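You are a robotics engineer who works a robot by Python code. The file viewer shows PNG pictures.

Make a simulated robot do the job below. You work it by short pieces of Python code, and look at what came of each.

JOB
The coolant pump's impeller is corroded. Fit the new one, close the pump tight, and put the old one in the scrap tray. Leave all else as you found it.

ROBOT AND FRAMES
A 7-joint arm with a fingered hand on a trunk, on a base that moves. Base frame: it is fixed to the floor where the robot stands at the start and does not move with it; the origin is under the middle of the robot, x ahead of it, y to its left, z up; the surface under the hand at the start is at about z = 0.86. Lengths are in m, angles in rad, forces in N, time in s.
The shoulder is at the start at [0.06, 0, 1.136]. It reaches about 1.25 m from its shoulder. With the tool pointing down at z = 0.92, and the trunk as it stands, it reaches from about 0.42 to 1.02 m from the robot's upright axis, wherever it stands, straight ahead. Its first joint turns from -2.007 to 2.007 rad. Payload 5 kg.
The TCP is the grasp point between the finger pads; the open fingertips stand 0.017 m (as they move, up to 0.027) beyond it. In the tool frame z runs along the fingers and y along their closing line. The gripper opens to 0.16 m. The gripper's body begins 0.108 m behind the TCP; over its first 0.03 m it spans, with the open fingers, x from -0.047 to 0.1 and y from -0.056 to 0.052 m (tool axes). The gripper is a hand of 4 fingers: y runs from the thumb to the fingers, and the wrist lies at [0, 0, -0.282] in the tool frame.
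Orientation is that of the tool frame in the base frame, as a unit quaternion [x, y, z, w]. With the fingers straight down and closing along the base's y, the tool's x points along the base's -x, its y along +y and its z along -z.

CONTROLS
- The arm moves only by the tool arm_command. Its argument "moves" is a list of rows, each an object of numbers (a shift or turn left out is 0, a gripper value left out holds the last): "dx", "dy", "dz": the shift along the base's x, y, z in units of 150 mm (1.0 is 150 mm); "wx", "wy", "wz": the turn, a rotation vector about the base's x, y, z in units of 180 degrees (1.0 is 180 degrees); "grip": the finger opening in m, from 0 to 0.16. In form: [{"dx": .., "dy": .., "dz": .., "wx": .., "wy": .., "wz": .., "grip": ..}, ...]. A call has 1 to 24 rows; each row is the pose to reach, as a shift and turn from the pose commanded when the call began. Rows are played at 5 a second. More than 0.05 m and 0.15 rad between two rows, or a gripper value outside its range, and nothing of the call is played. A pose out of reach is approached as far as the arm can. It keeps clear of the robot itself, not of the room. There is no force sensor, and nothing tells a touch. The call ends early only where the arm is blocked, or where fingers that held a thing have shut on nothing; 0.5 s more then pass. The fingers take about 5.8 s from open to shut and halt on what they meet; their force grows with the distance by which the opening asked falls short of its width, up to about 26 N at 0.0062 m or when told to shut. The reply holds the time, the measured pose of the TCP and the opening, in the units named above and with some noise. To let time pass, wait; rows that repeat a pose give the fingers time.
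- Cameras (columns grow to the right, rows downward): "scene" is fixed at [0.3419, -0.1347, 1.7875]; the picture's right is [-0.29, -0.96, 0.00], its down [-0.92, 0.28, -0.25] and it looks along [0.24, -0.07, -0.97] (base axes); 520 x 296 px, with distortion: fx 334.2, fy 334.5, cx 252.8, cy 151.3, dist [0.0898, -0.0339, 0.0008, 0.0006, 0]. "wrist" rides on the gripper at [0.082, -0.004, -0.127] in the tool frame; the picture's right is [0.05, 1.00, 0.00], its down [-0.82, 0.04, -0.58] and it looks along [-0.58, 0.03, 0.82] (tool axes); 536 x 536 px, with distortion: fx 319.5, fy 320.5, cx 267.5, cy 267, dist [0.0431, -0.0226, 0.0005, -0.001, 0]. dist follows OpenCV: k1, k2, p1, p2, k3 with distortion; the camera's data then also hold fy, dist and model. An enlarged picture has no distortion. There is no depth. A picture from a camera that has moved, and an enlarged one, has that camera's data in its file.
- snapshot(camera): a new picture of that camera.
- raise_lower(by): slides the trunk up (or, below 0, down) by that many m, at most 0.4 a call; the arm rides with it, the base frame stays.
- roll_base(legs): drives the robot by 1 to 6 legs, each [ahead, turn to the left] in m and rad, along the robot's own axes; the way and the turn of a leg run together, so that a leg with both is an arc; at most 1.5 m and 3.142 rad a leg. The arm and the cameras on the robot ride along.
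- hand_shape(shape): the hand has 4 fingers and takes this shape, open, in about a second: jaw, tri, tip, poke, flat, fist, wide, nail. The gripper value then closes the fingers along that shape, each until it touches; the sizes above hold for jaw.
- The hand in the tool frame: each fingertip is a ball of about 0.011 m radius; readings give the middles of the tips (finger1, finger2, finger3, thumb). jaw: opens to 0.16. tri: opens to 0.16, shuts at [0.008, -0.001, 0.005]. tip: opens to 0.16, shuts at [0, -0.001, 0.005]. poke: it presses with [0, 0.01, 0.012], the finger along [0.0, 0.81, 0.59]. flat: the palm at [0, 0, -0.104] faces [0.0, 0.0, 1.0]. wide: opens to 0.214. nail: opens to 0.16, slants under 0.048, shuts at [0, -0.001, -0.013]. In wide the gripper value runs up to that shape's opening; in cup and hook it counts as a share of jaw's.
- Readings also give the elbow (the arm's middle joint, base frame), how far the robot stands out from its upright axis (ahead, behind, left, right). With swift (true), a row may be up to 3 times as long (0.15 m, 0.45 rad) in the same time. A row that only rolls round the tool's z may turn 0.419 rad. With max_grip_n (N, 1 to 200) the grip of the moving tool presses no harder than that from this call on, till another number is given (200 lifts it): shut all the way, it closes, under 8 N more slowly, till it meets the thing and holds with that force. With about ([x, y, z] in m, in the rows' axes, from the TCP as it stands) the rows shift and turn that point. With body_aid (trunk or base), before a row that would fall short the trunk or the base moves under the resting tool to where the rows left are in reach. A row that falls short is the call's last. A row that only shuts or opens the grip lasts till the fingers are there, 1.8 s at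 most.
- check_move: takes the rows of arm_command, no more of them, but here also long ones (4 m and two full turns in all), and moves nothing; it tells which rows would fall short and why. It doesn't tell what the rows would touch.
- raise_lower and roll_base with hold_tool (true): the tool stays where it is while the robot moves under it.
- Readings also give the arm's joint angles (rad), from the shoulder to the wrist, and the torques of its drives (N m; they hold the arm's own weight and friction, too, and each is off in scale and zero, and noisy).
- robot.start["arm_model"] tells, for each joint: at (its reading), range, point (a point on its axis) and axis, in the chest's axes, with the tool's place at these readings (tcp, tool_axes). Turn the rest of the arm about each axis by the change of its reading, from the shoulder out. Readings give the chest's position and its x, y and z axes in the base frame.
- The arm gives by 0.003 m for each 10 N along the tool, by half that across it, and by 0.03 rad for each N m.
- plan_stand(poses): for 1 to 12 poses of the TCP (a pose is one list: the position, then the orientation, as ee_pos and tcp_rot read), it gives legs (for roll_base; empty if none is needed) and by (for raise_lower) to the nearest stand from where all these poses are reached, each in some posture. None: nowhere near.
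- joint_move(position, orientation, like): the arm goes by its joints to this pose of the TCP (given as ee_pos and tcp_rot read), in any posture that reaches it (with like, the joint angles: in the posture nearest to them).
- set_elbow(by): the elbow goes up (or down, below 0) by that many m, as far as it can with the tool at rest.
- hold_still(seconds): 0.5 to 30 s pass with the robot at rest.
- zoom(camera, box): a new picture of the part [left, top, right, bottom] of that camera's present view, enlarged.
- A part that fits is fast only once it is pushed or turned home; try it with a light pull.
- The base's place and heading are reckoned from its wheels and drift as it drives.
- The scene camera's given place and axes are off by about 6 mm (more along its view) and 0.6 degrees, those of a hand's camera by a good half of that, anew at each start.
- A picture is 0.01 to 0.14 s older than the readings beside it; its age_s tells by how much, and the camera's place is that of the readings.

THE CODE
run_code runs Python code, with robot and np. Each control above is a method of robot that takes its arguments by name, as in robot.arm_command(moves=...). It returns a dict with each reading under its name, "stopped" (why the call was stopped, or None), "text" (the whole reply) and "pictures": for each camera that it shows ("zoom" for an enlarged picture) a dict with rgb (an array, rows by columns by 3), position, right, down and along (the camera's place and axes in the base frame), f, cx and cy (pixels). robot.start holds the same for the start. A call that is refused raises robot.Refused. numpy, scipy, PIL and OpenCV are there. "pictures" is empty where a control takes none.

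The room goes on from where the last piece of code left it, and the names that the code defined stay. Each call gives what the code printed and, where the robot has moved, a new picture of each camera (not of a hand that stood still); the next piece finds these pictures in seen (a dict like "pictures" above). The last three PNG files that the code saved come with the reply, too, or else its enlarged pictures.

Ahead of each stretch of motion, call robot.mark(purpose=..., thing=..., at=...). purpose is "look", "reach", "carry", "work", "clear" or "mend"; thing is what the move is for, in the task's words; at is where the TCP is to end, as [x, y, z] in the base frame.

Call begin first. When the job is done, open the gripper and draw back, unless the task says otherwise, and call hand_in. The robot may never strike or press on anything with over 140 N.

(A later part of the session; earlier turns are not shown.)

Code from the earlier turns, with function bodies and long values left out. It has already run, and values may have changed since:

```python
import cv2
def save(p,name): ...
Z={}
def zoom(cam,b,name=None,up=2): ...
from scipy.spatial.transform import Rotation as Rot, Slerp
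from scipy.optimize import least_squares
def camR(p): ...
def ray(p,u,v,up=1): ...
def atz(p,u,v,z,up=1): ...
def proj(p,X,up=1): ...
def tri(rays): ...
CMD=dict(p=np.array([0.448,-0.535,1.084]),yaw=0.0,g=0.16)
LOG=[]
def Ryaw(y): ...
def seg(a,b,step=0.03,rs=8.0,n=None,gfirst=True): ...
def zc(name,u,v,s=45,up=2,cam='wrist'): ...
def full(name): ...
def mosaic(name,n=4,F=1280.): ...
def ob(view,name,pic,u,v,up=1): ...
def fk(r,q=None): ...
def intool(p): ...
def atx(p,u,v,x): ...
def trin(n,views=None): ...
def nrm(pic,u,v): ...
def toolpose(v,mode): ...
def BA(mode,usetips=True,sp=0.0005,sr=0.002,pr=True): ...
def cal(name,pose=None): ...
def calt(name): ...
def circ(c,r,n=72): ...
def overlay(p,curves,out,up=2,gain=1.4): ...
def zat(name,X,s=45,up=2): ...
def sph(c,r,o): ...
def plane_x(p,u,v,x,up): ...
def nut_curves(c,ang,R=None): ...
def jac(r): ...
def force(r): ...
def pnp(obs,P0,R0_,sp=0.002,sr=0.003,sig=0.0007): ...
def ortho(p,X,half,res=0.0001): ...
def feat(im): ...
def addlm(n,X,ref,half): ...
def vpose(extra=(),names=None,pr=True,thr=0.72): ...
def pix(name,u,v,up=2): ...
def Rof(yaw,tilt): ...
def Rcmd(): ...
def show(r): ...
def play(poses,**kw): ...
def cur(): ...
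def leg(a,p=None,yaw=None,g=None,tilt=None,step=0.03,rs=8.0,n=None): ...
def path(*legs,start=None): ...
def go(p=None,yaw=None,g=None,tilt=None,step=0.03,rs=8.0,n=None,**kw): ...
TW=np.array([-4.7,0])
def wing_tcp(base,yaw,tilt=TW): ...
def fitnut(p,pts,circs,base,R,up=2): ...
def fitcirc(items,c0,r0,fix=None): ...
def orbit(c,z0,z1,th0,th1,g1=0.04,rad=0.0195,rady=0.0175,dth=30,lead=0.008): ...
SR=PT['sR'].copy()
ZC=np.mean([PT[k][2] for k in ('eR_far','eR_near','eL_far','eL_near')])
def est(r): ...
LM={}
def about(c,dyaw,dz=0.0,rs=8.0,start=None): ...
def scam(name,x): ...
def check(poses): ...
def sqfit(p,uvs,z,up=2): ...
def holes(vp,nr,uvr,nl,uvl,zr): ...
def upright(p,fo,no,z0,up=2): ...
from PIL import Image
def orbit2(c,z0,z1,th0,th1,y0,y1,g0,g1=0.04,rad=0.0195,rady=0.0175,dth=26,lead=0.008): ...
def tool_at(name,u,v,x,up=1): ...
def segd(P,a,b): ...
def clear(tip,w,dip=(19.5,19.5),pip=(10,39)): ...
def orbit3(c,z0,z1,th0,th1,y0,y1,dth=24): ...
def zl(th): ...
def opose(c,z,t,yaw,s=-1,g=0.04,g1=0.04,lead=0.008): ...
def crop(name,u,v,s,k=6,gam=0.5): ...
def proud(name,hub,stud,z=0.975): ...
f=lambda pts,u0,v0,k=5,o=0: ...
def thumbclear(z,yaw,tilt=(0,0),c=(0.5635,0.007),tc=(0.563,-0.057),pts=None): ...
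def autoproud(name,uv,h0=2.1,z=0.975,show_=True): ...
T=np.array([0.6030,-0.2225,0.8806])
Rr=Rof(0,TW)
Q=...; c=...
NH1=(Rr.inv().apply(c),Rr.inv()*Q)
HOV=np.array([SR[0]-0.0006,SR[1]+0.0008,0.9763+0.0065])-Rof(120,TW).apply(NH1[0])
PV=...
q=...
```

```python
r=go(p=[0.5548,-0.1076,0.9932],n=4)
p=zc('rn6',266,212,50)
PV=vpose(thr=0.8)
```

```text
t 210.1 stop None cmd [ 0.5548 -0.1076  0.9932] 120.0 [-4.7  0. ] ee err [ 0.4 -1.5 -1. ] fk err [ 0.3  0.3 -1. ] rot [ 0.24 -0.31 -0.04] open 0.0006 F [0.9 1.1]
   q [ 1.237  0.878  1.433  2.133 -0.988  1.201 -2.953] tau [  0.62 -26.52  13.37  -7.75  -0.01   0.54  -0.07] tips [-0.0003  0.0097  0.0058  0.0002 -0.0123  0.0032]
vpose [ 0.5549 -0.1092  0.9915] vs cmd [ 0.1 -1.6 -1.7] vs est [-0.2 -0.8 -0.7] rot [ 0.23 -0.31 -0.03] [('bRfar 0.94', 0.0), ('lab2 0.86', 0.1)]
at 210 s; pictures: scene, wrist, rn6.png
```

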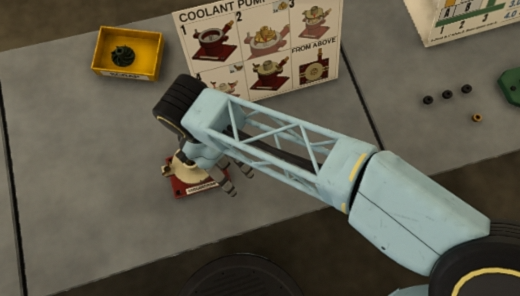

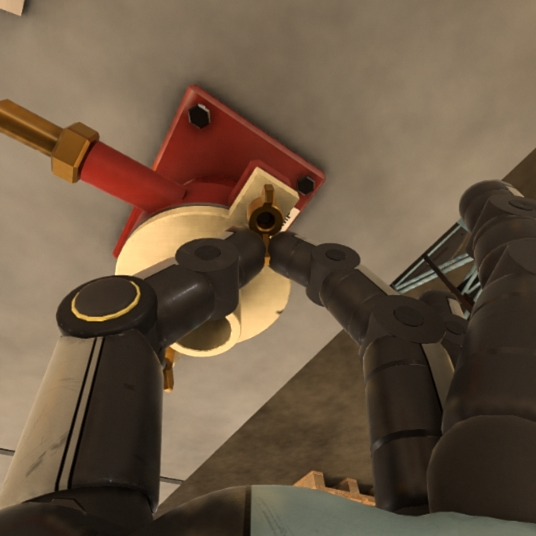

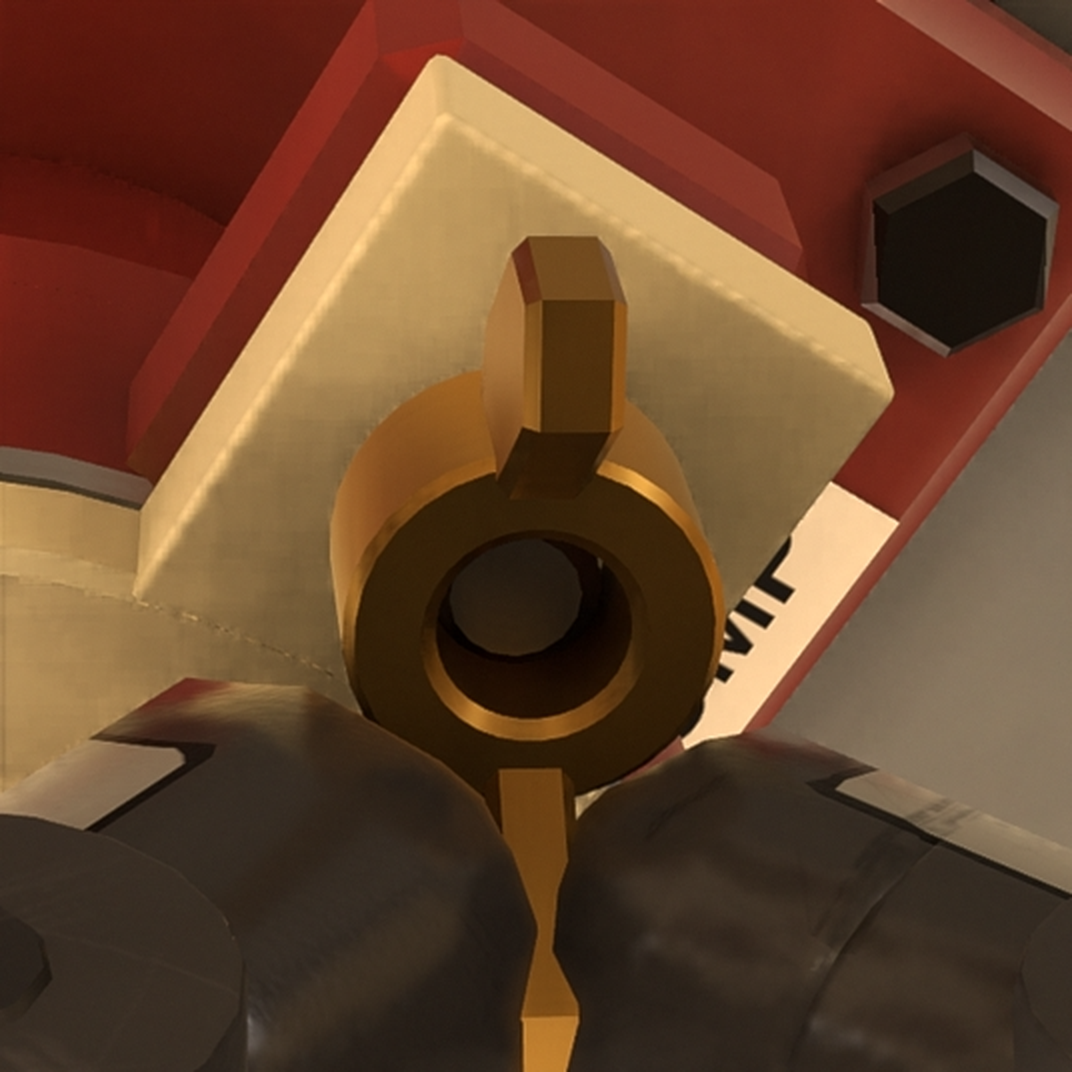

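```python
r=go(p=[0.5549,-0.1074,0.9900],n=2)
p=zc('rn7',266,215,45)
PV=vpose(thr=0.8)
Image.fromarray(crop('rn7',268,268,268,2,0.6)).save('rn7.png')
```

```text
t 210.7 stop None cmd [ 0.5549 -0.1074  0.99  ] 120.0 [-4.7  0. ] ee err [ 0.9 -1.1 -1.7] fk err [ 0.7  1.4 -0.4] rot [ 0.28 -0.22 -0.01] open 0.0006 F [-1.6  4. ]
   q [ 1.232  0.881  1.428  2.133 -0.991  1.199 -2.951] tau [  1.64 -26.82  12.39 -11.9   -1.02   0.56   0.01] tips [-0.0003  0.0097  0.0058  0.0004 -0.0116  0.0032]
vpose [ 0.5553 -0.1083  0.9883] vs cmd [ 0.4 -0.9 -1.7] vs est [-0.4 -0.8 -0.5] rot [ 0.27 -0.22  0.01] [('bRfar 0.94', 0.0), ('lab2 0.86', 0.1)]
at 211 s; pictures: scene, wrist, rn7.png
```

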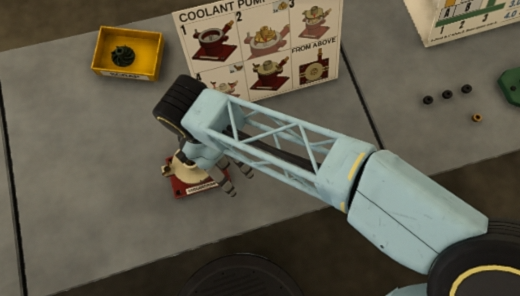

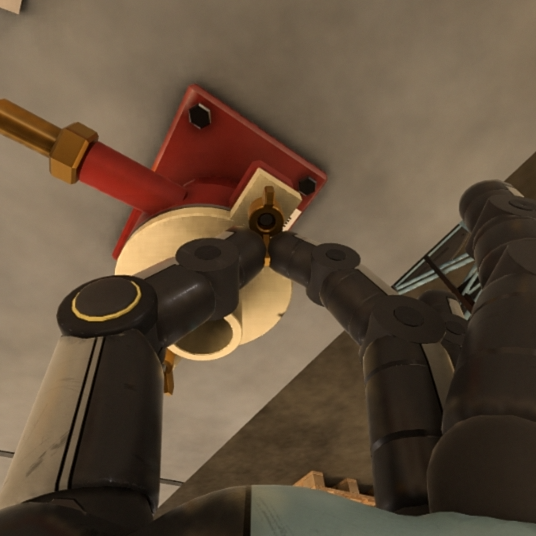

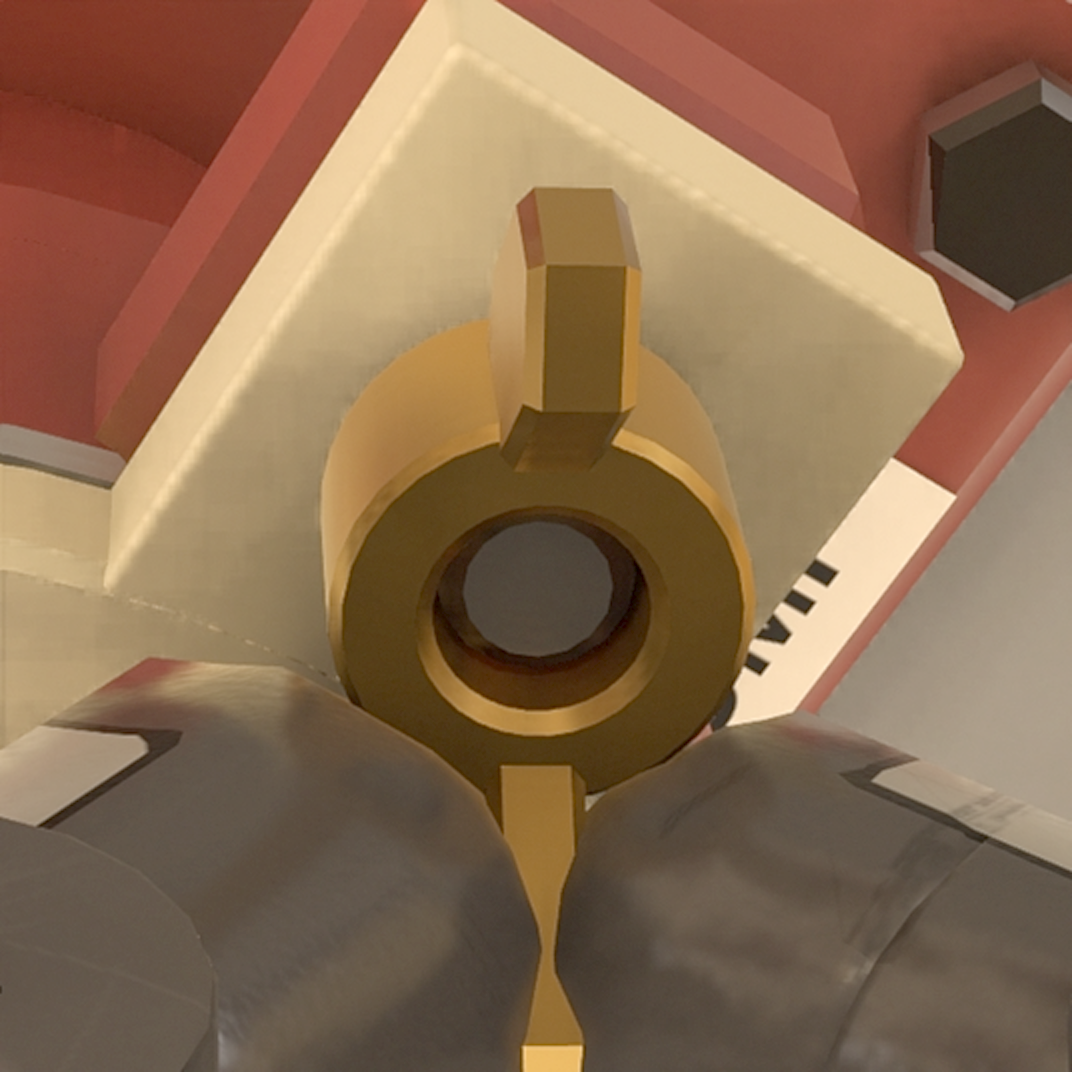

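```python
autoproud('rn7',(543,620),-2.8,z=0.9795,show_=False)
CR=[0.5622,-0.1200]
P=about(CR,-35,-0.0003,rs=7.5)
robot.mark(purpose='work',thing='right wing nut',at=[0.5622,-0.120,0.985])
r=play(P)
p=zc('rn8',266,215,45); autoproud('rn8',(543,620),-2.7,z=0.9795,show_=False)
Image.fromarray(crop('rn8',268,268,268,2,0.6)).save('rn8.png')
PV=vpose(thr=0.8)
```

```text
rn7 centre [ 0.5626 -0.1201  0.9795] scale 1.014 proud -2.83
t 212.2 stop None cmd [ 0.5634 -0.1055  0.9897] 85.0 [-4.7  0. ] ee err [ 1.2 -1.5 -1. ] fk err [ 1.   1.  -0.4] rot [ 0.03 -0.25  0.5 ] open 0.0002 F [-0.3  4.8]
   q [ 1.199  0.794  1.33   2.101 -0.871  1.105 -2.463] tau [  1.91 -27.33   9.48 -10.77  -0.99   0.84  -0.12] tips [-0.0003  0.0097  0.0058  0.0004 -0.0116  0.0032]
rn8 centre [ 0.563  -0.1202  0.9795] scale 1.017 proud -2.74
vpose [ 0.564  -0.1067  0.9881] vs cmd [ 0.5 -1.2 -1.6] vs est [-0.6 -0.7 -0.9] rot [ 0.06 -0.23  0.49] [('bRfar 0.87', 0.5), ('bRnear 0.95', 1.3), ('lab2 0.87', 0.4), ('txt0 1.00', 0.6), ('k1 0.98', 0.1)]
at 212 s; pictures: scene, wrist, rn8.png
```

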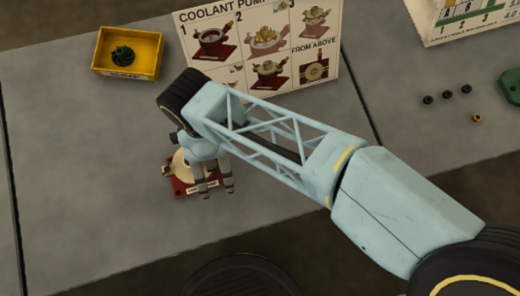

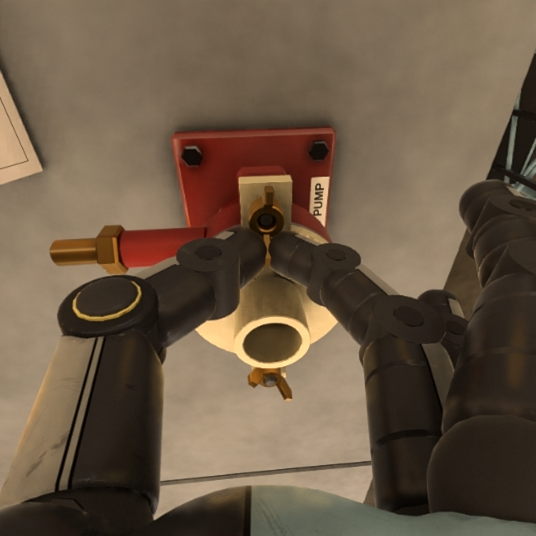

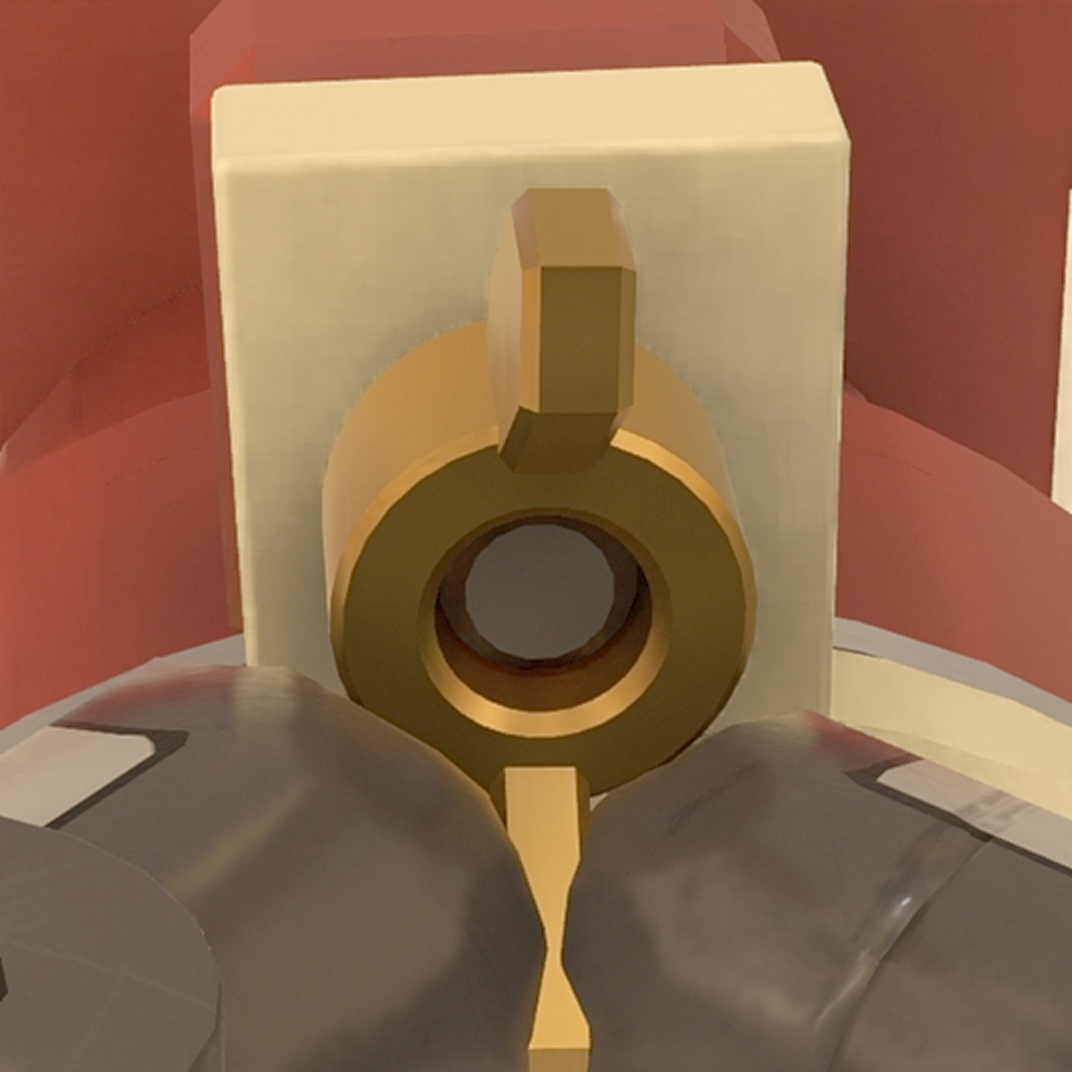

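```python
CR=[0.5622,-0.1200]
def zr(th): return 0.9842+0.005-(120-(th-42))/360*0.00125
first=opose(CR,zr(130),130,86,g=0.013,lead=0.0)
P0=leg(cur(),p=first[0],yaw=86,g=0.04,tilt=[0,0],n=3)
P1=[opose(CR,zr(t),t,y,g=g,lead=l) for t,y,g,l in ((118,87,0.018,0.002),(102,88,0.0235,0.004),(84,89,0.029,0.006),(64,90,0.0345,0.008),(42,90,0.04,0.008),(21,90,0.04,0.008),(0,90,0.04,0.008))]
for x in P0+P1: print(np.round(x[0],4),x[1])
r=play(P0+P1,max_grip_n=200)
p=zat('r4',SR,45)
```

```text
[ 0.5652 -0.1058  0.9895] 85.33333333333333
[ 0.567  -0.1061  0.9893] 85.66666666666667
[ 0.5687 -0.1064  0.9891] 86.0
[ 0.5762 -0.104   0.989 ] 87
[ 0.5853 -0.1019  0.989 ] 88
[ 0.5941 -0.101   0.9892] 89
[ 0.6028 -0.102   0.9904] 90
[ 0.6098 -0.1063  0.9917] 90
[ 0.6125 -0.1127  0.9917] 90
[ 0.6139 -0.12    0.9916] 90
t 214.6 stop None cmd [ 0.6139 -0.12    0.9916] 90.0 [0. 0.] ee err [ 0.9 -0.8 -1. ] fk err [0.7 2.5 0.2] rot [ 0.05 -0.02 -0.03] open 0.0392 F [0.3 2.6]
   q [ 1.168  0.834  1.318  2.023 -0.939  1.091 -2.539] tau [  1.03 -27.32  10.68  -8.93  -0.44   0.62  -0.17] tips [-0.0001  0.0269  0.0051 -0.0006 -0.0339  0.0041]
at 215 s; pictures: scene, wrist, r4.png
```

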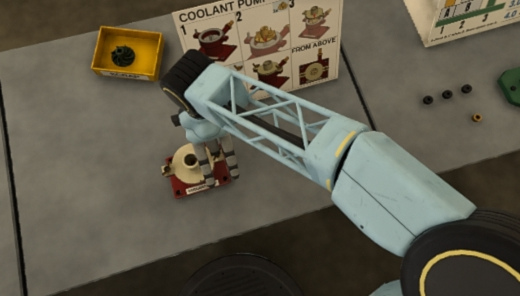

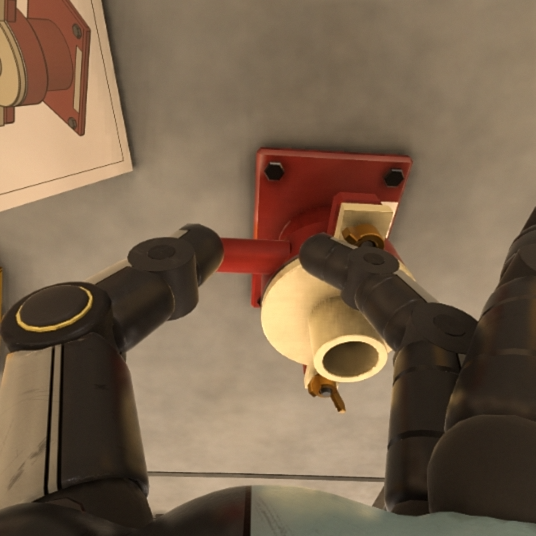

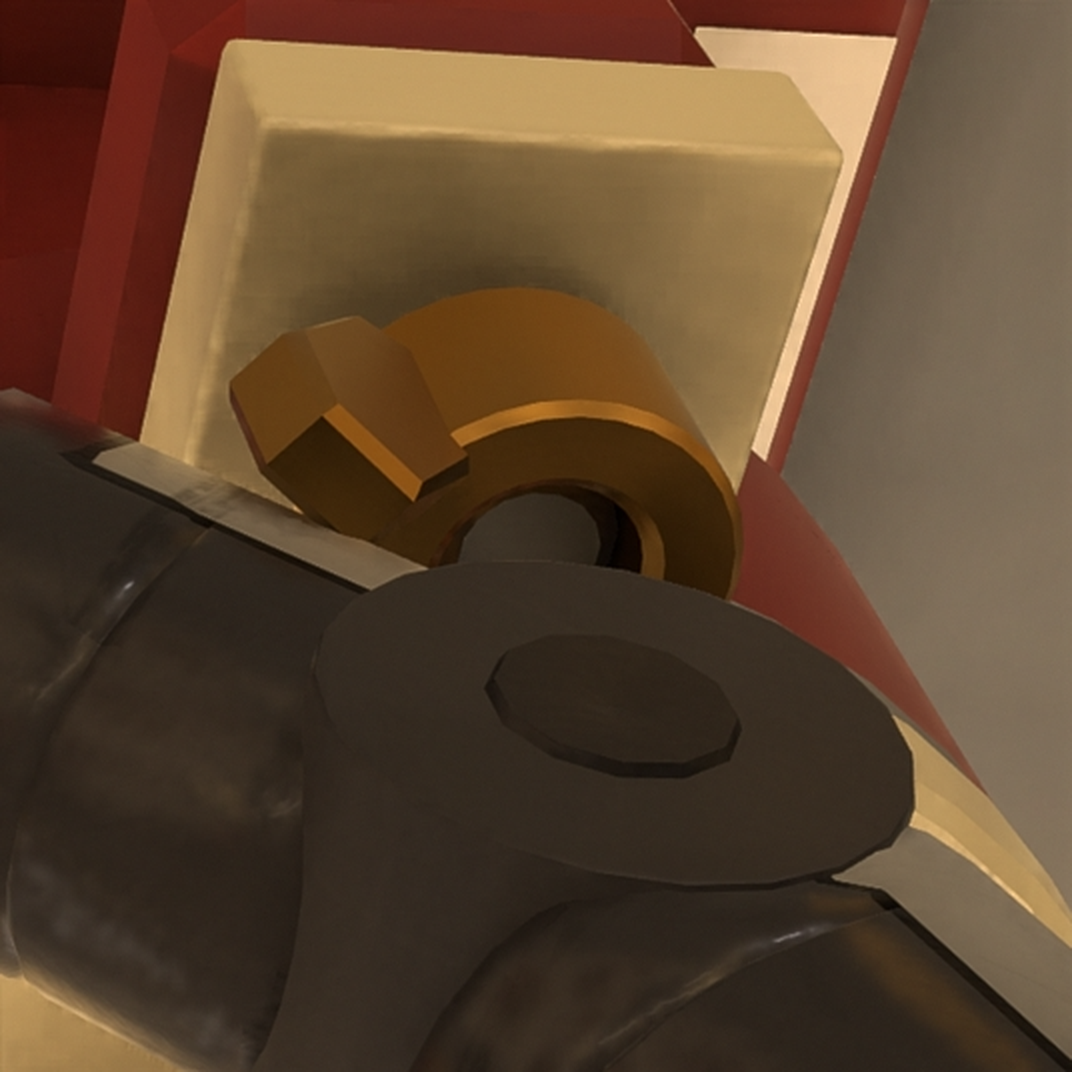

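```python
P=orbit3(CR,zr(0),zr(-1230),0,-1230,90,90,dth=25.7); print(len(P))
r=play(P)
p=zat('r4',SR,45)
```

```text
48
!! time: 223.5
ee_pos: [0.589, -0.1383, 0.9839]
tcp_rot: [0.727, -0.686, 0.024, 0.02]
opening: 0.0455
shape: tip
fingertips: [[0.0298, 0.1252, -0.0148], [0.0002, 0.0359, 0.0068], [-0.0302, 0.1228, -0.0127], [0.0001, -0.0336, 0.0045]]
joint angles: [1.203, 0.794, 1.312, 2.093, -0.991, 1.07, -2.566]
joint torques: [-2.98, -24.17, 14.68, -7.07, 1.37, -0.78, 0.2]
elbow: [0.2294, -0.326, 1.4763]
joints allow a turn about the tool's z of: [6.283, -0.524]
trunk travel left (down, up): [-0.491, 0.499]
robot x, y, heading: [0.0037, -0.0026, 0.001]
stands out: [0.674, 0.31, 0.35, 0.421]
chest position: [0.0013, -0.0, 1.1361]
chest axes: [[1.0, 0.0013, -0.0001], [-0.0013, 1.0, 0.0006], [0.0001, -0.0006, 1.0]]
stopped in row 15: the arm was blocked; the commanded pose is now the measured one
t 223.5 stop stopped in row 15: the arm was blocked; the commanded pose is now the measured one cmd [ 0.5828 -0.1298  0.9844] 90.0 [0. 0.] ee err [ 6.2 -8.6 -0.5] fk err [ 8.  -6.1  0.9] rot [-3.58 -0.28  3.36] open 0.0455 F [ 0.5 -6.3]
   q [ 1.203  0.794  1.312  2.093 -0.991  1.07  -2.566] tau [ -2.98 -24.17  14.68  -7.07   1.37  -0.78   0.2 ] tips [ 0.0002  0.0359  0.0068  0.0001 -0.0336  0.0045]
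at 224 s; pictures: scene, wrist, r4.png
```

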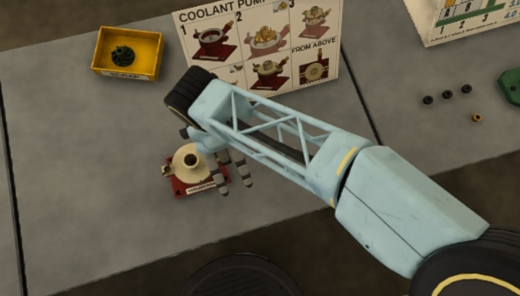

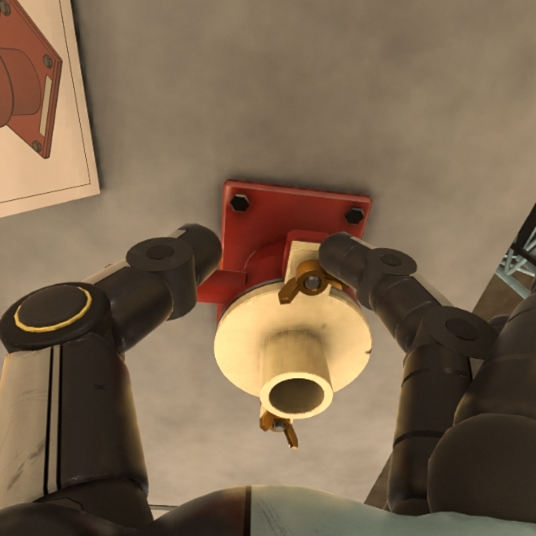

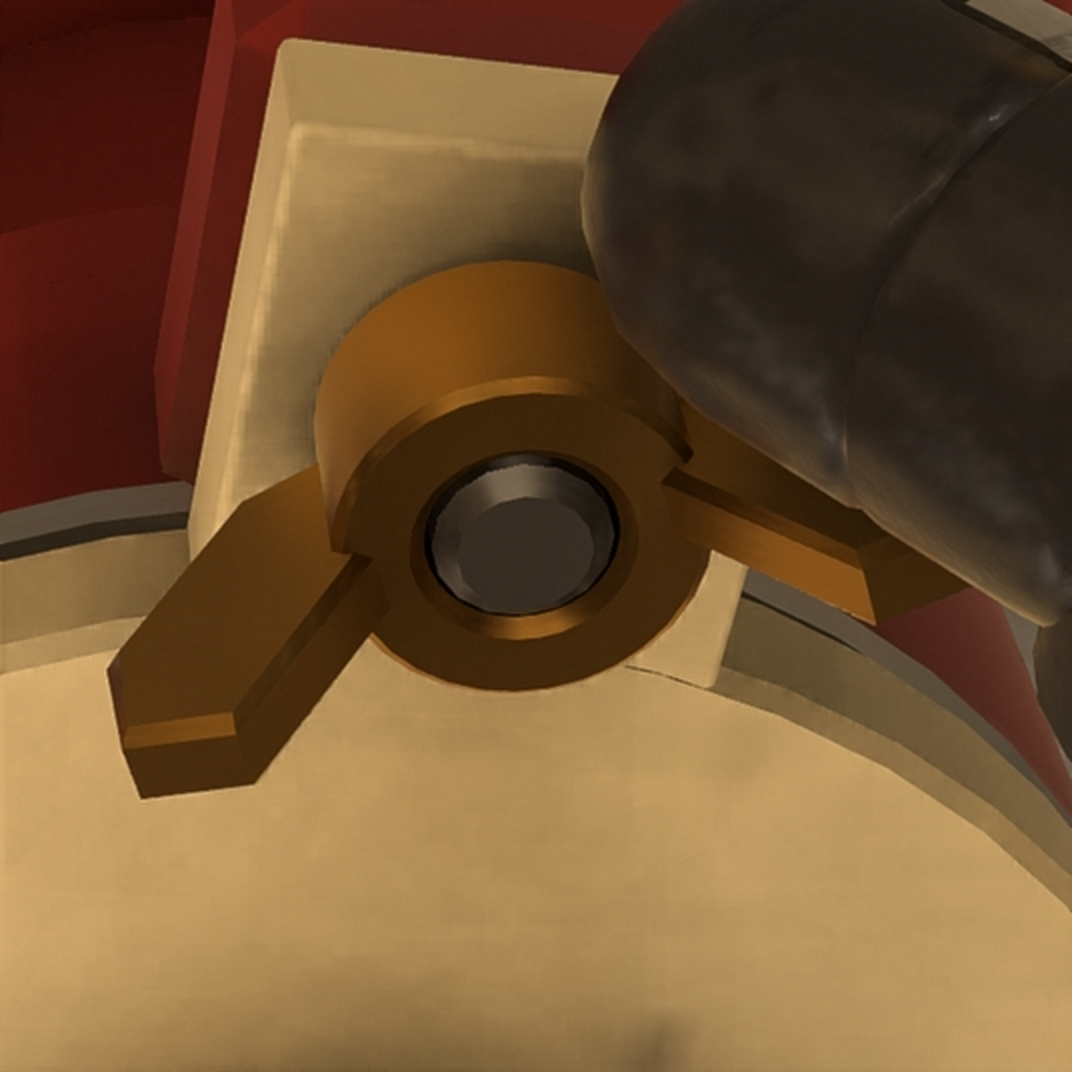

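```python
r=LOG[-1][1]
Rm=Rot.from_quat(r['tcp_rot'])
s=least_squares(lambda x:(Rof(x[0],x[1:])*Rm.inv()).as_rotvec(),[90,0,0]); print(s.x)
CMD.update(p=np.array(r['ee_pos']),yaw=float(s.x[0]),tilt=s.x[1:].copy(),g=0.04)
print(LOG[-2][1]['text'])
autoproud('r4',(524,540),0.55,z=0.976,show_=False)
PV=vpose(thr=0.8)
p=zc('g1',262,295,45); p=zc('g2',352,305,45)
Image.fromarray(np.hstack([crop('g1',268,268,268,2,0.6),crop('g2',268,268,268,2,0.6)])).save('g12.png')
q=cal('r4',PV); qd=cal('D')
for nm,uv in (('outer +x',(331,172)),('inner +x',(324,592)),('inner -x',(742,612))): print('D',nm,atz(qd,*uv,0.9645,2)-[0.5624,-0.122,0])
for z in (0.9637,0.9657):
  for nm,uv in (('outer +x',(292,127)),('inner -x',(710,685))): print('now',z,nm,atz(q,*uv,z,2)-np.r_[atz(q,526,551,0.9763,2)[:2],0])
```

```text
[93.3241  0.2206  3.5736]
time: 219.9
ee_pos: [0.595, -0.1028, 0.9836]
tcp_rot: [0.71, -0.705, 0.002, 0.001]
opening: 0.0408
shape: tip
fingertips: [[0.0298, 0.1252, -0.0148], [-0.0001, 0.031, 0.0069], [-0.0302, 0.1228, -0.0127], [-0.0006, -0.0339, 0.0041]]
joint angles: [1.171, 0.813, 1.323, 2.084, -0.948, 1.058, -2.501]
joint torques: [0.07, -26.59, 11.65, -9.59, -0.79, -0.33, -0.03]
elbow: [0.2447, -0.3245, 1.4709]
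joints allow a turn about the tool's z of: [6.283, -0.698]
trunk travel left (down, up): [-0.49, 0.5]
robot x, y, heading: [0.0037, -0.0026, 0.003]
stands out: [0.679, 0.31, 0.35, 0.42]
chest position: [0.0008, 0.0005, 1.1358]
chest axes: [[1.0, 0.0038, 0.0004], [-0.0038, 1.0, 0.0001], [-0.0004, -0.0001, 1.0]]
r4 centre [ 0.5631 -0.1204  0.976 ] scale 1.013 proud 0.58
vpose [ 0.5887 -0.1379  0.9842] vs cmd [-0.3  0.4  0.3] vs est [-1.  -0.6 -0.3] rot [-0.03  0.06  0.08] [('bRfar 0.89', 0.8), ('bRnear 0.93', 0.5), ('k1 0.98', 0.3)]
D outer +x [ 0.0126 -0.014   0.9645]
D inner +x [0.0128 0.0138 0.9645]
D inner -x [-0.0126  0.014   0.9645]
now 0.9637 outer +x [ 0.0116 -0.0133  0.9637]
now 0.9637 inner -x [-0.0136  0.0152  0.9637]
now 0.9657 outer +x [ 0.0119 -0.0143  0.9657]
now 0.9657 inner -x [-0.013   0.0138  0.9657]
at 224 s; pictures: g1.png, g2.png
```

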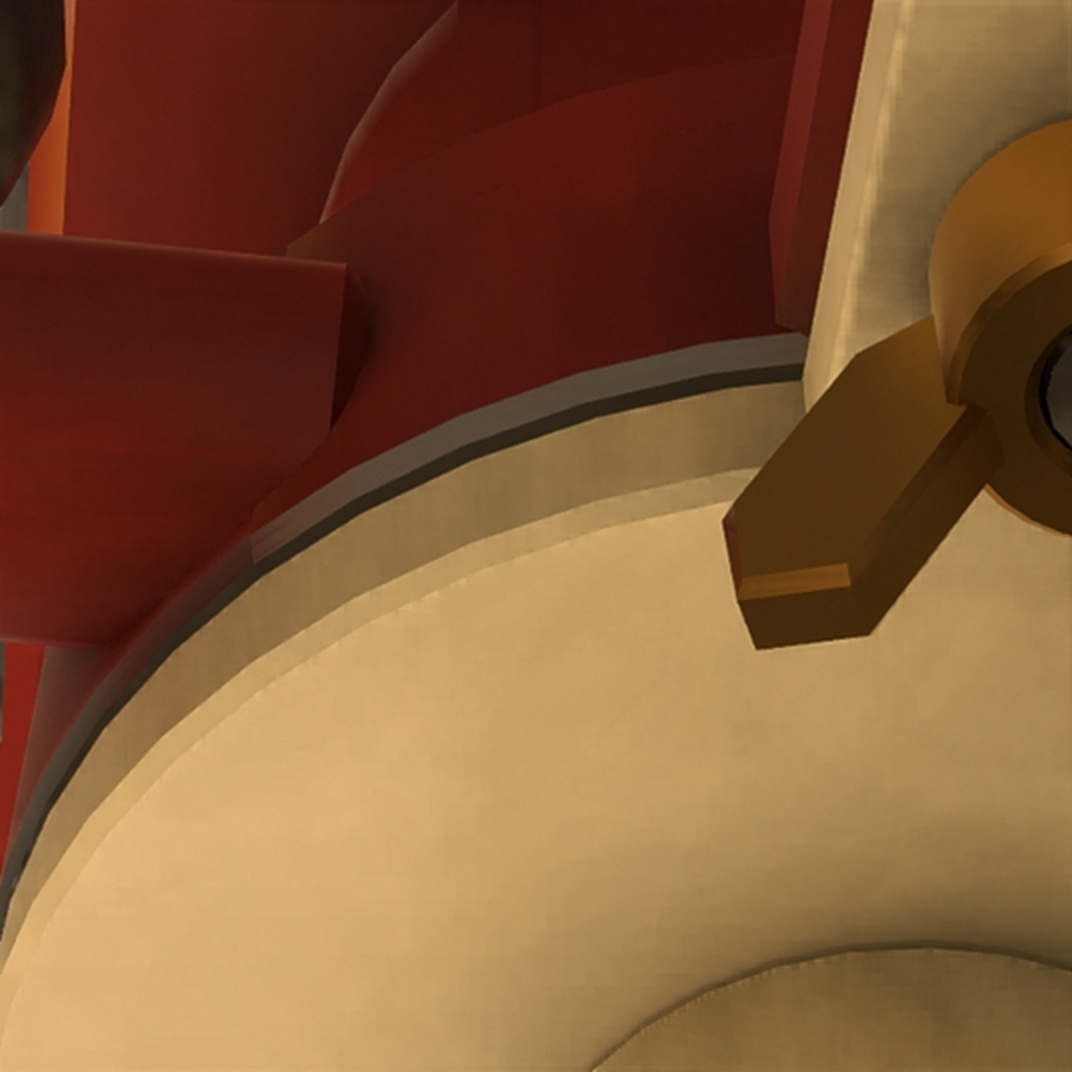

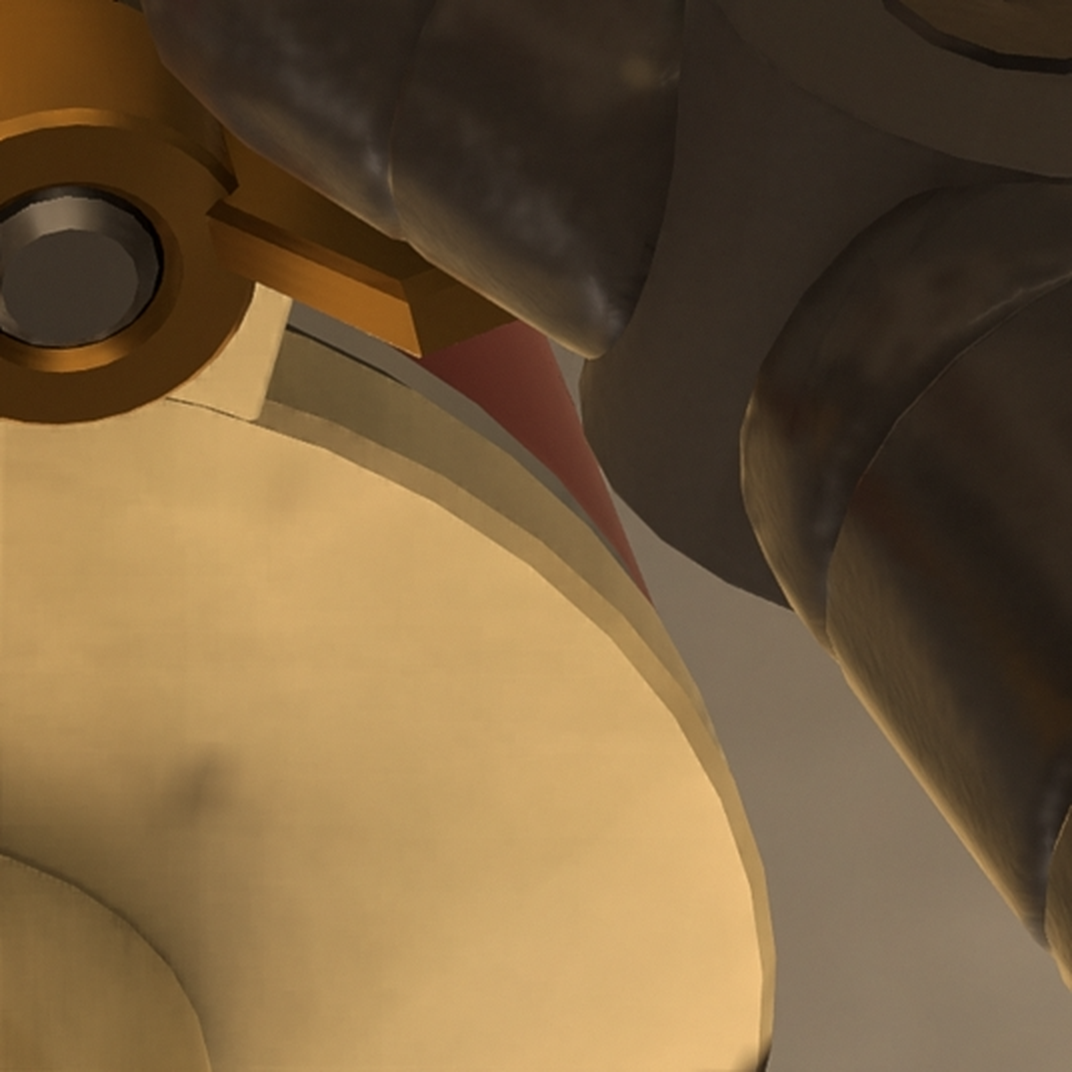

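```python
def rel(name,stud,pts,pose=None):
    q=cal(name,pose); s=atz(q,*stud,0.9763,2); out=[]
    for uv in pts:
        o,d=ray(q,*uv,2); out.append((o-s,d))
    return out
R_={'rn0':rel('rn0',(115,851),[(305,788)]),'l8':rel('l8',(552,549),[(714,532)]),'rn8':rel('rn8',(539,590),[(217,165)]),'rn7':rel('rn7',(538,588),[(457,48)]),'r4':rel('r4',(526,551),[(292,127)]),'D':rel('D',(548,520),[(331,174)])}
for k,v in R_.items():
    o,d=v[0]; print(k,[np.round(1e3*(o+d*(z*1e-3-o[2])/d[2]),1) for z in (-13,-12,-11,-10)])
print(tri(R_['rn0']+R_['rn8']+R_['rn7'])); print(tri(R_['l8']+R_['D']))
# hub height from this picture
q=cal('r4'); top=atz(q,524,540,0.9767,2)
overlay(q,[circ(top,0.00789),circ(top-[0,0,0.0105],0.0083),circ(top-[0,0,0.0112],0.0084)],'ov',up=2,gain=1.8)
```

```text
rn0 [array([ 11.6, -15. , -13. ]), array([ 11.6, -13.4, -12. ]), array([ 11.6, -11.9, -11. ]), array([ 11.6, -10.3, -10. ])]
l8 [array([ 11.9, -15. , -13. ]), array([ 11.7, -13.5, -12. ]), array([ 11.4, -12. , -11. ]), array([ 11.2, -10.4, -10. ])]
rn8 [array([ 11.9, -13.5, -13. ]), array([ 11.9, -13.9, -12. ]), array([ 11.8, -14.3, -11. ]), array([ 11.8, -14.6, -10. ])]
rn7 [array([ 11.6, -13.6, -13. ]), array([ 11.8, -13.8, -12. ]), array([ 12. , -14.1, -11. ]), array([ 12.3, -14.4, -10. ])]
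r4 [array([ 11.6, -13.1, -13. ]), array([ 11.7, -13.6, -12. ]), array([ 11.9, -14.1, -11. ]), array([ 12. , -14.7, -10. ])]
D [array([ 12.7, -13.8, -13. ]), array([ 12.7, -14.2, -12. ]), array([ 12.6, -14.7, -11. ]), array([ 12.6, -15.2, -10. ])]
(array([ 0.0117, -0.0138, -0.0122]), [0.0001, 0.0001, 0.0])
(array([ 0.0122, -0.0141, -0.0124]), [0.0004, 0.0004])
at 224 s; pictures: ov.png
```

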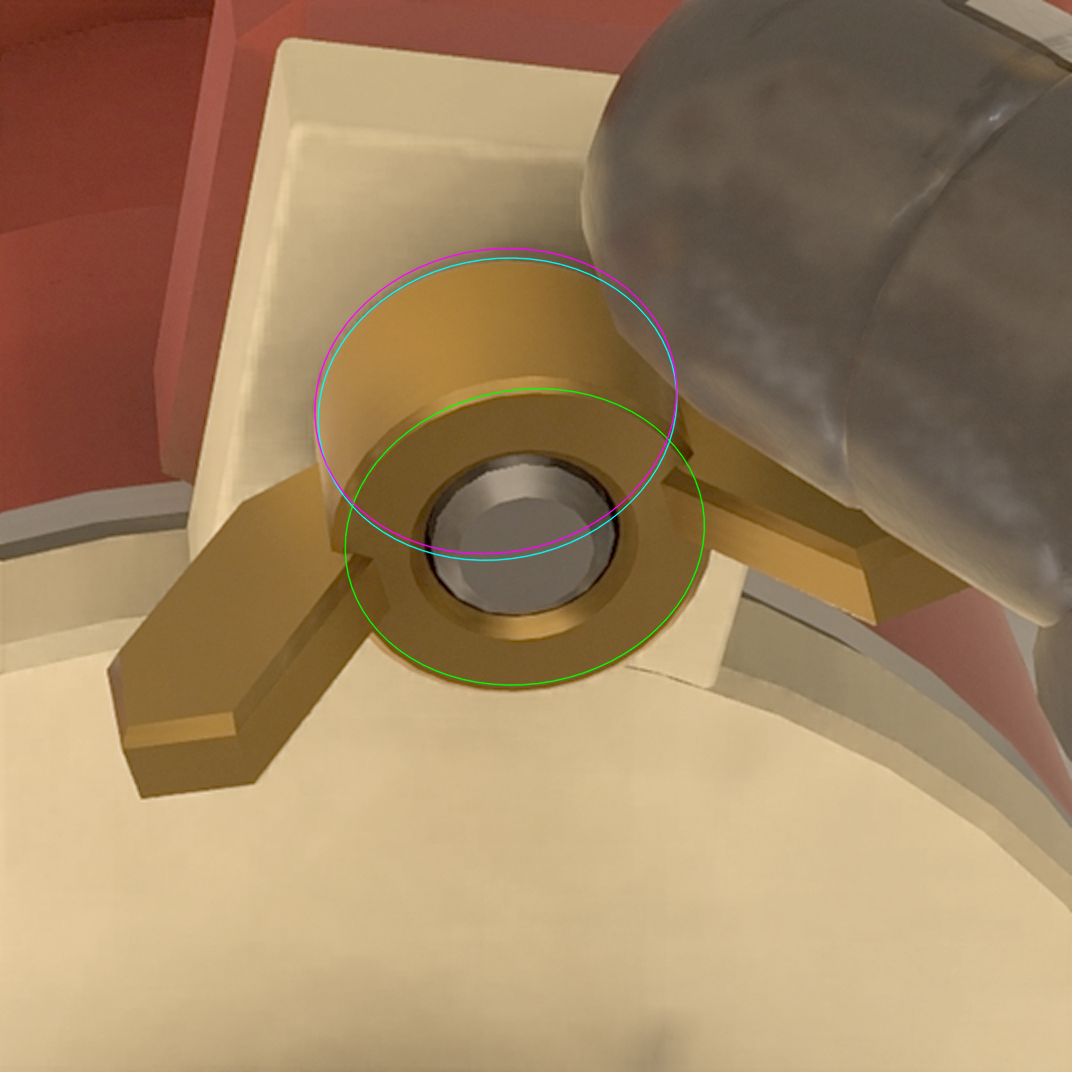

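```python
u,v=proj(cal('MH'),SR)[0]; u,v=int(u),int(v); print(u,v)
a=crop('MH',u,v,80,6,0.7)
b=crop('rn0',100,420,96,5,0.7)
Image.fromarray(np.hstack([a,b])).save('cmp.png')
Image.fromarray(np.hstack([crop('KR',268,268,268,2,0.7),crop('KR2',268,268,268,2,0.7)])).save('cmp2.png')
```

```text
778 1420
at 224 s; pictures: cmp.png
```

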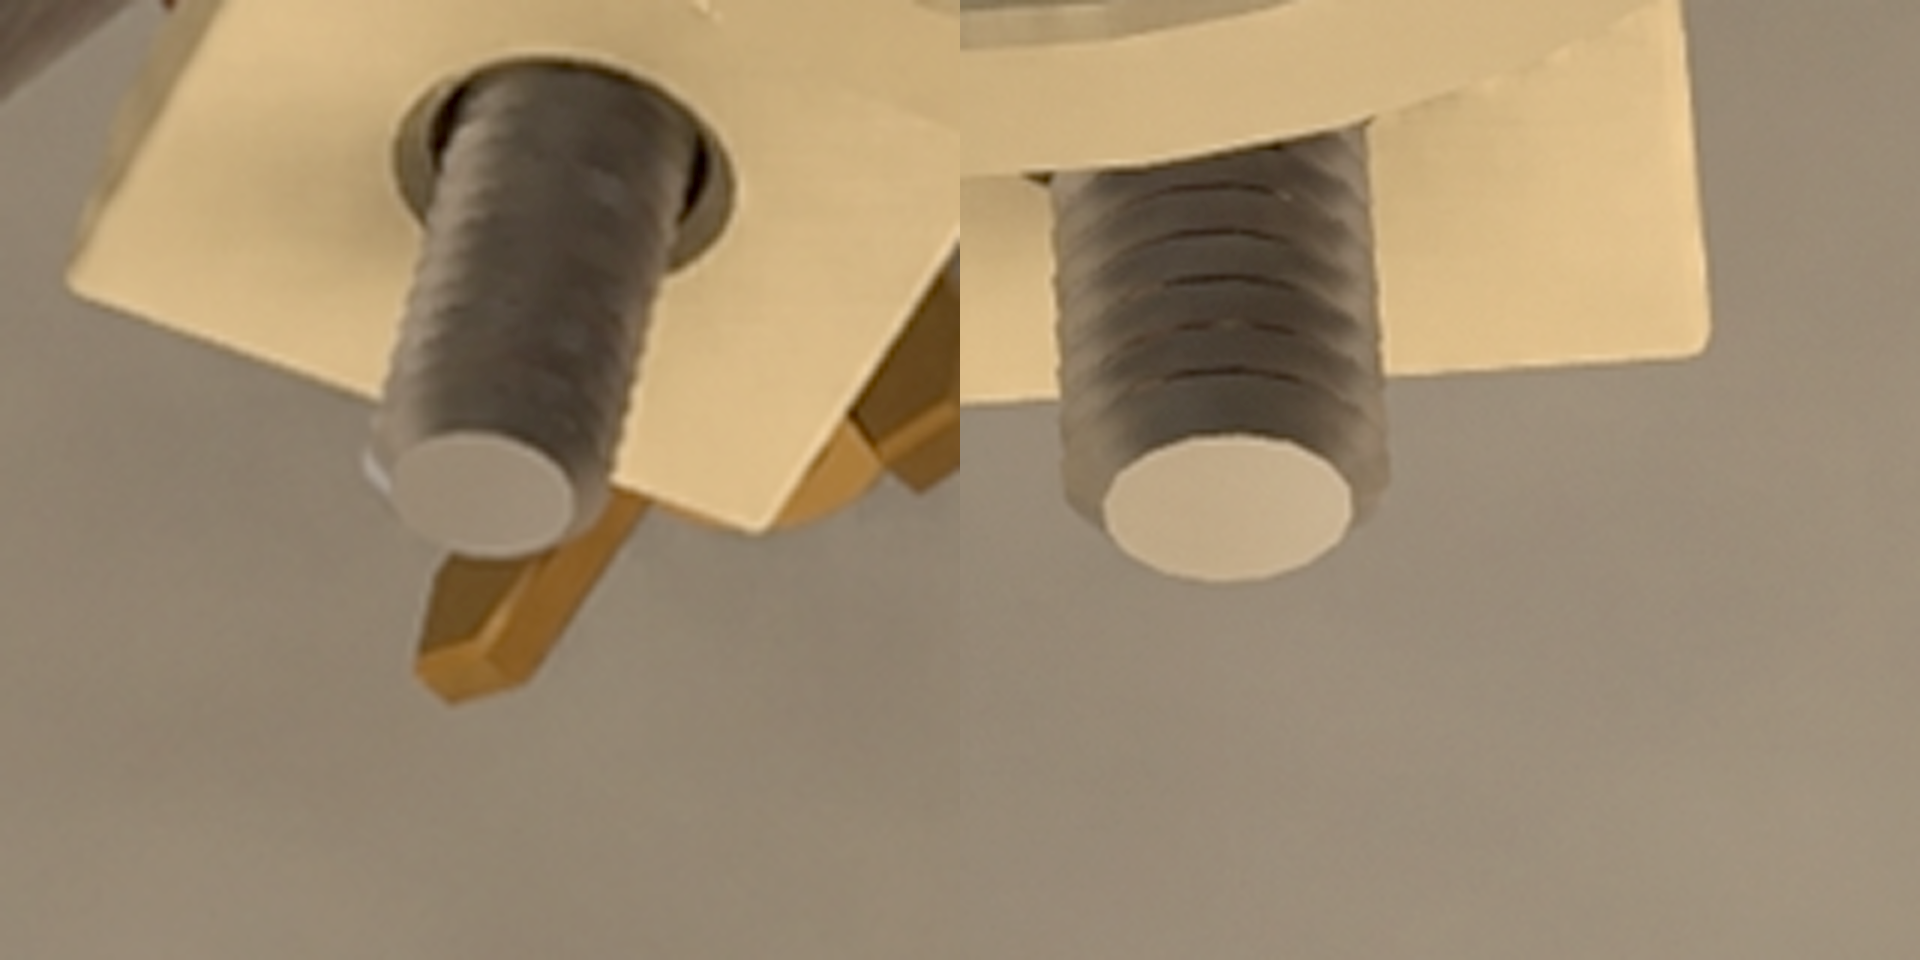

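```python
g=lambda a,b:((u-80+(a+.5)/6)*2-.5,(v-80+(b+.5)/6)*2-.5)
R_['MH']=rel('MH',g(482,495),[g(763,531)])
o,d=R_['MH'][0]; print([np.round(1e3*(o+d*(z*1e-3-o[2])/d[2]),1) for z in (-14,-13,-12,-11)])
print('first',tri(R_['MH']+R_['D']))
g2=lambda a,b:((4+(a-960+.5)/5)*2-.5,(324+(b+.5)/5)*2-.5)
R_['rn0']=rel('rn0',g2(1229,508),[g2(1706,352)])
print('now',tri(R_['rn0']+R_['rn8']))
Image.fromarray(np.hstack([crop('D',268,200,200,3,0.7)[:1000],crop('r4',268,200,200,3,0.7)[:1000]])).save('cmp.png')
```

```text
[array([ 12.7, -13.8, -14. ]), array([ 12.4, -12.7, -13. ]), array([ 12.1, -11.5, -12. ]), array([ 11.8, -10.3, -11. ])]
first (array([ 0.0127, -0.0135, -0.0137]), [0.0001, 0.0001])
now (array([ 0.0117, -0.0138, -0.0122]), [0.0001, 0.0001])
at 224 s; pictures: none, as the robot has not moved
```

```python
im=Z['w2']['rgb'][40:160,0:120]; im=cv2.resize(im,None,fx=9,fy=9,interpolation=cv2.INTER_CUBIC); Image.fromarray((255*(im/255.)**0.7).astype(np.uint8)).save('w2c.png')
Image.fromarray(np.hstack([crop('KR2',268,268,268,2,0.7),crop('F',268,268,268,2,0.7)])).save('kr2f.png')
```

```text
at 224 s; pictures: w2c.png
```

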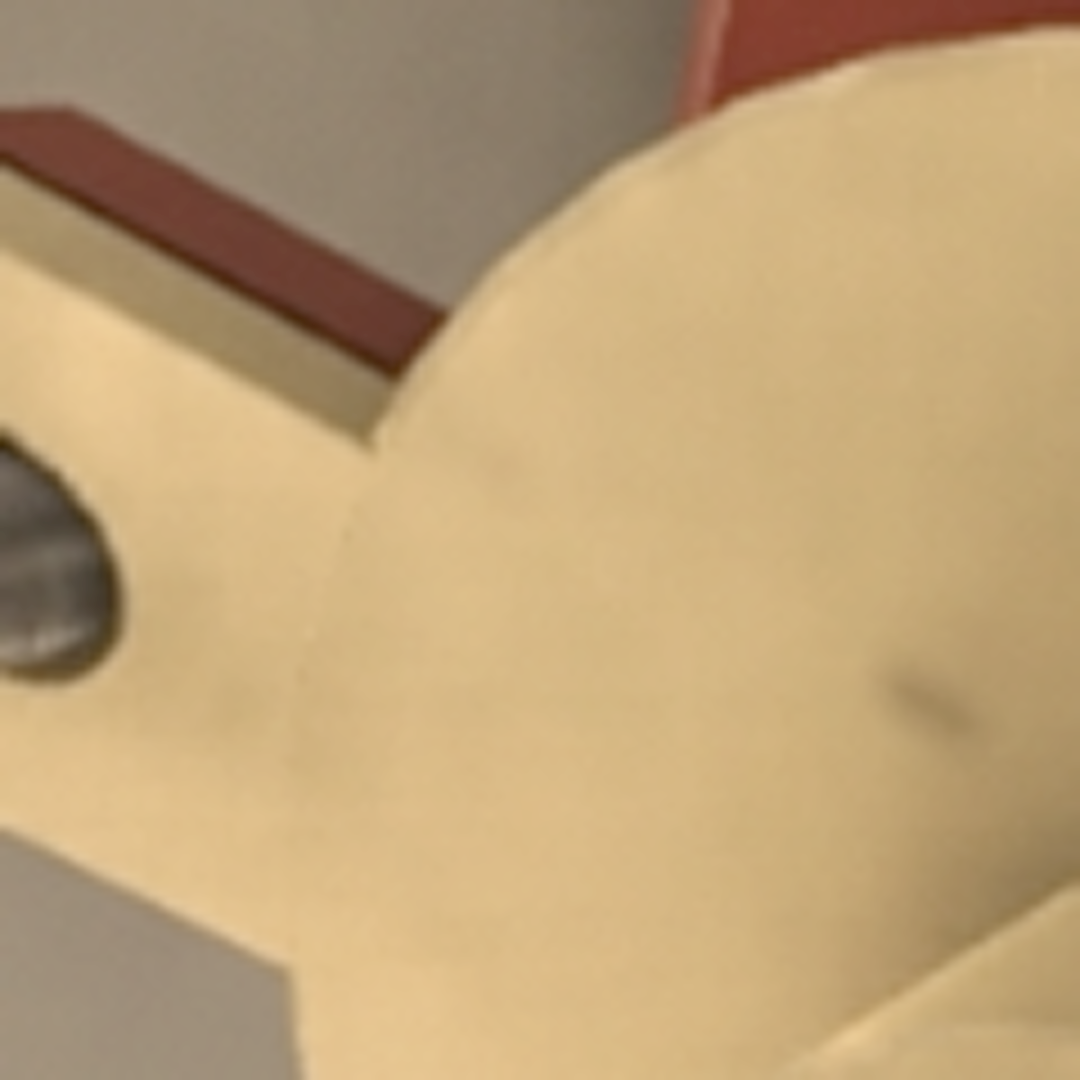

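```python
def sm(n,k=1.8): 
    im=cv2.resize(Z[n]['rgb'],None,fx=k,fy=k,interpolation=cv2.INTER_CUBIC); return (255*(im/255.)**0.7).astype(np.uint8)
Image.fromarray(np.hstack([sm('KR'),sm('KR2')])).save('a1.png')
Image.fromarray(np.hstack([sm('N2b'),sm('F')])).save('a2.png')
Image.fromarray(np.hstack([sm('KL2'),sm('sR_')])).save('a3.png')
```

```text
at 224 s; pictures: a1.png, a2.png, a3.png
```

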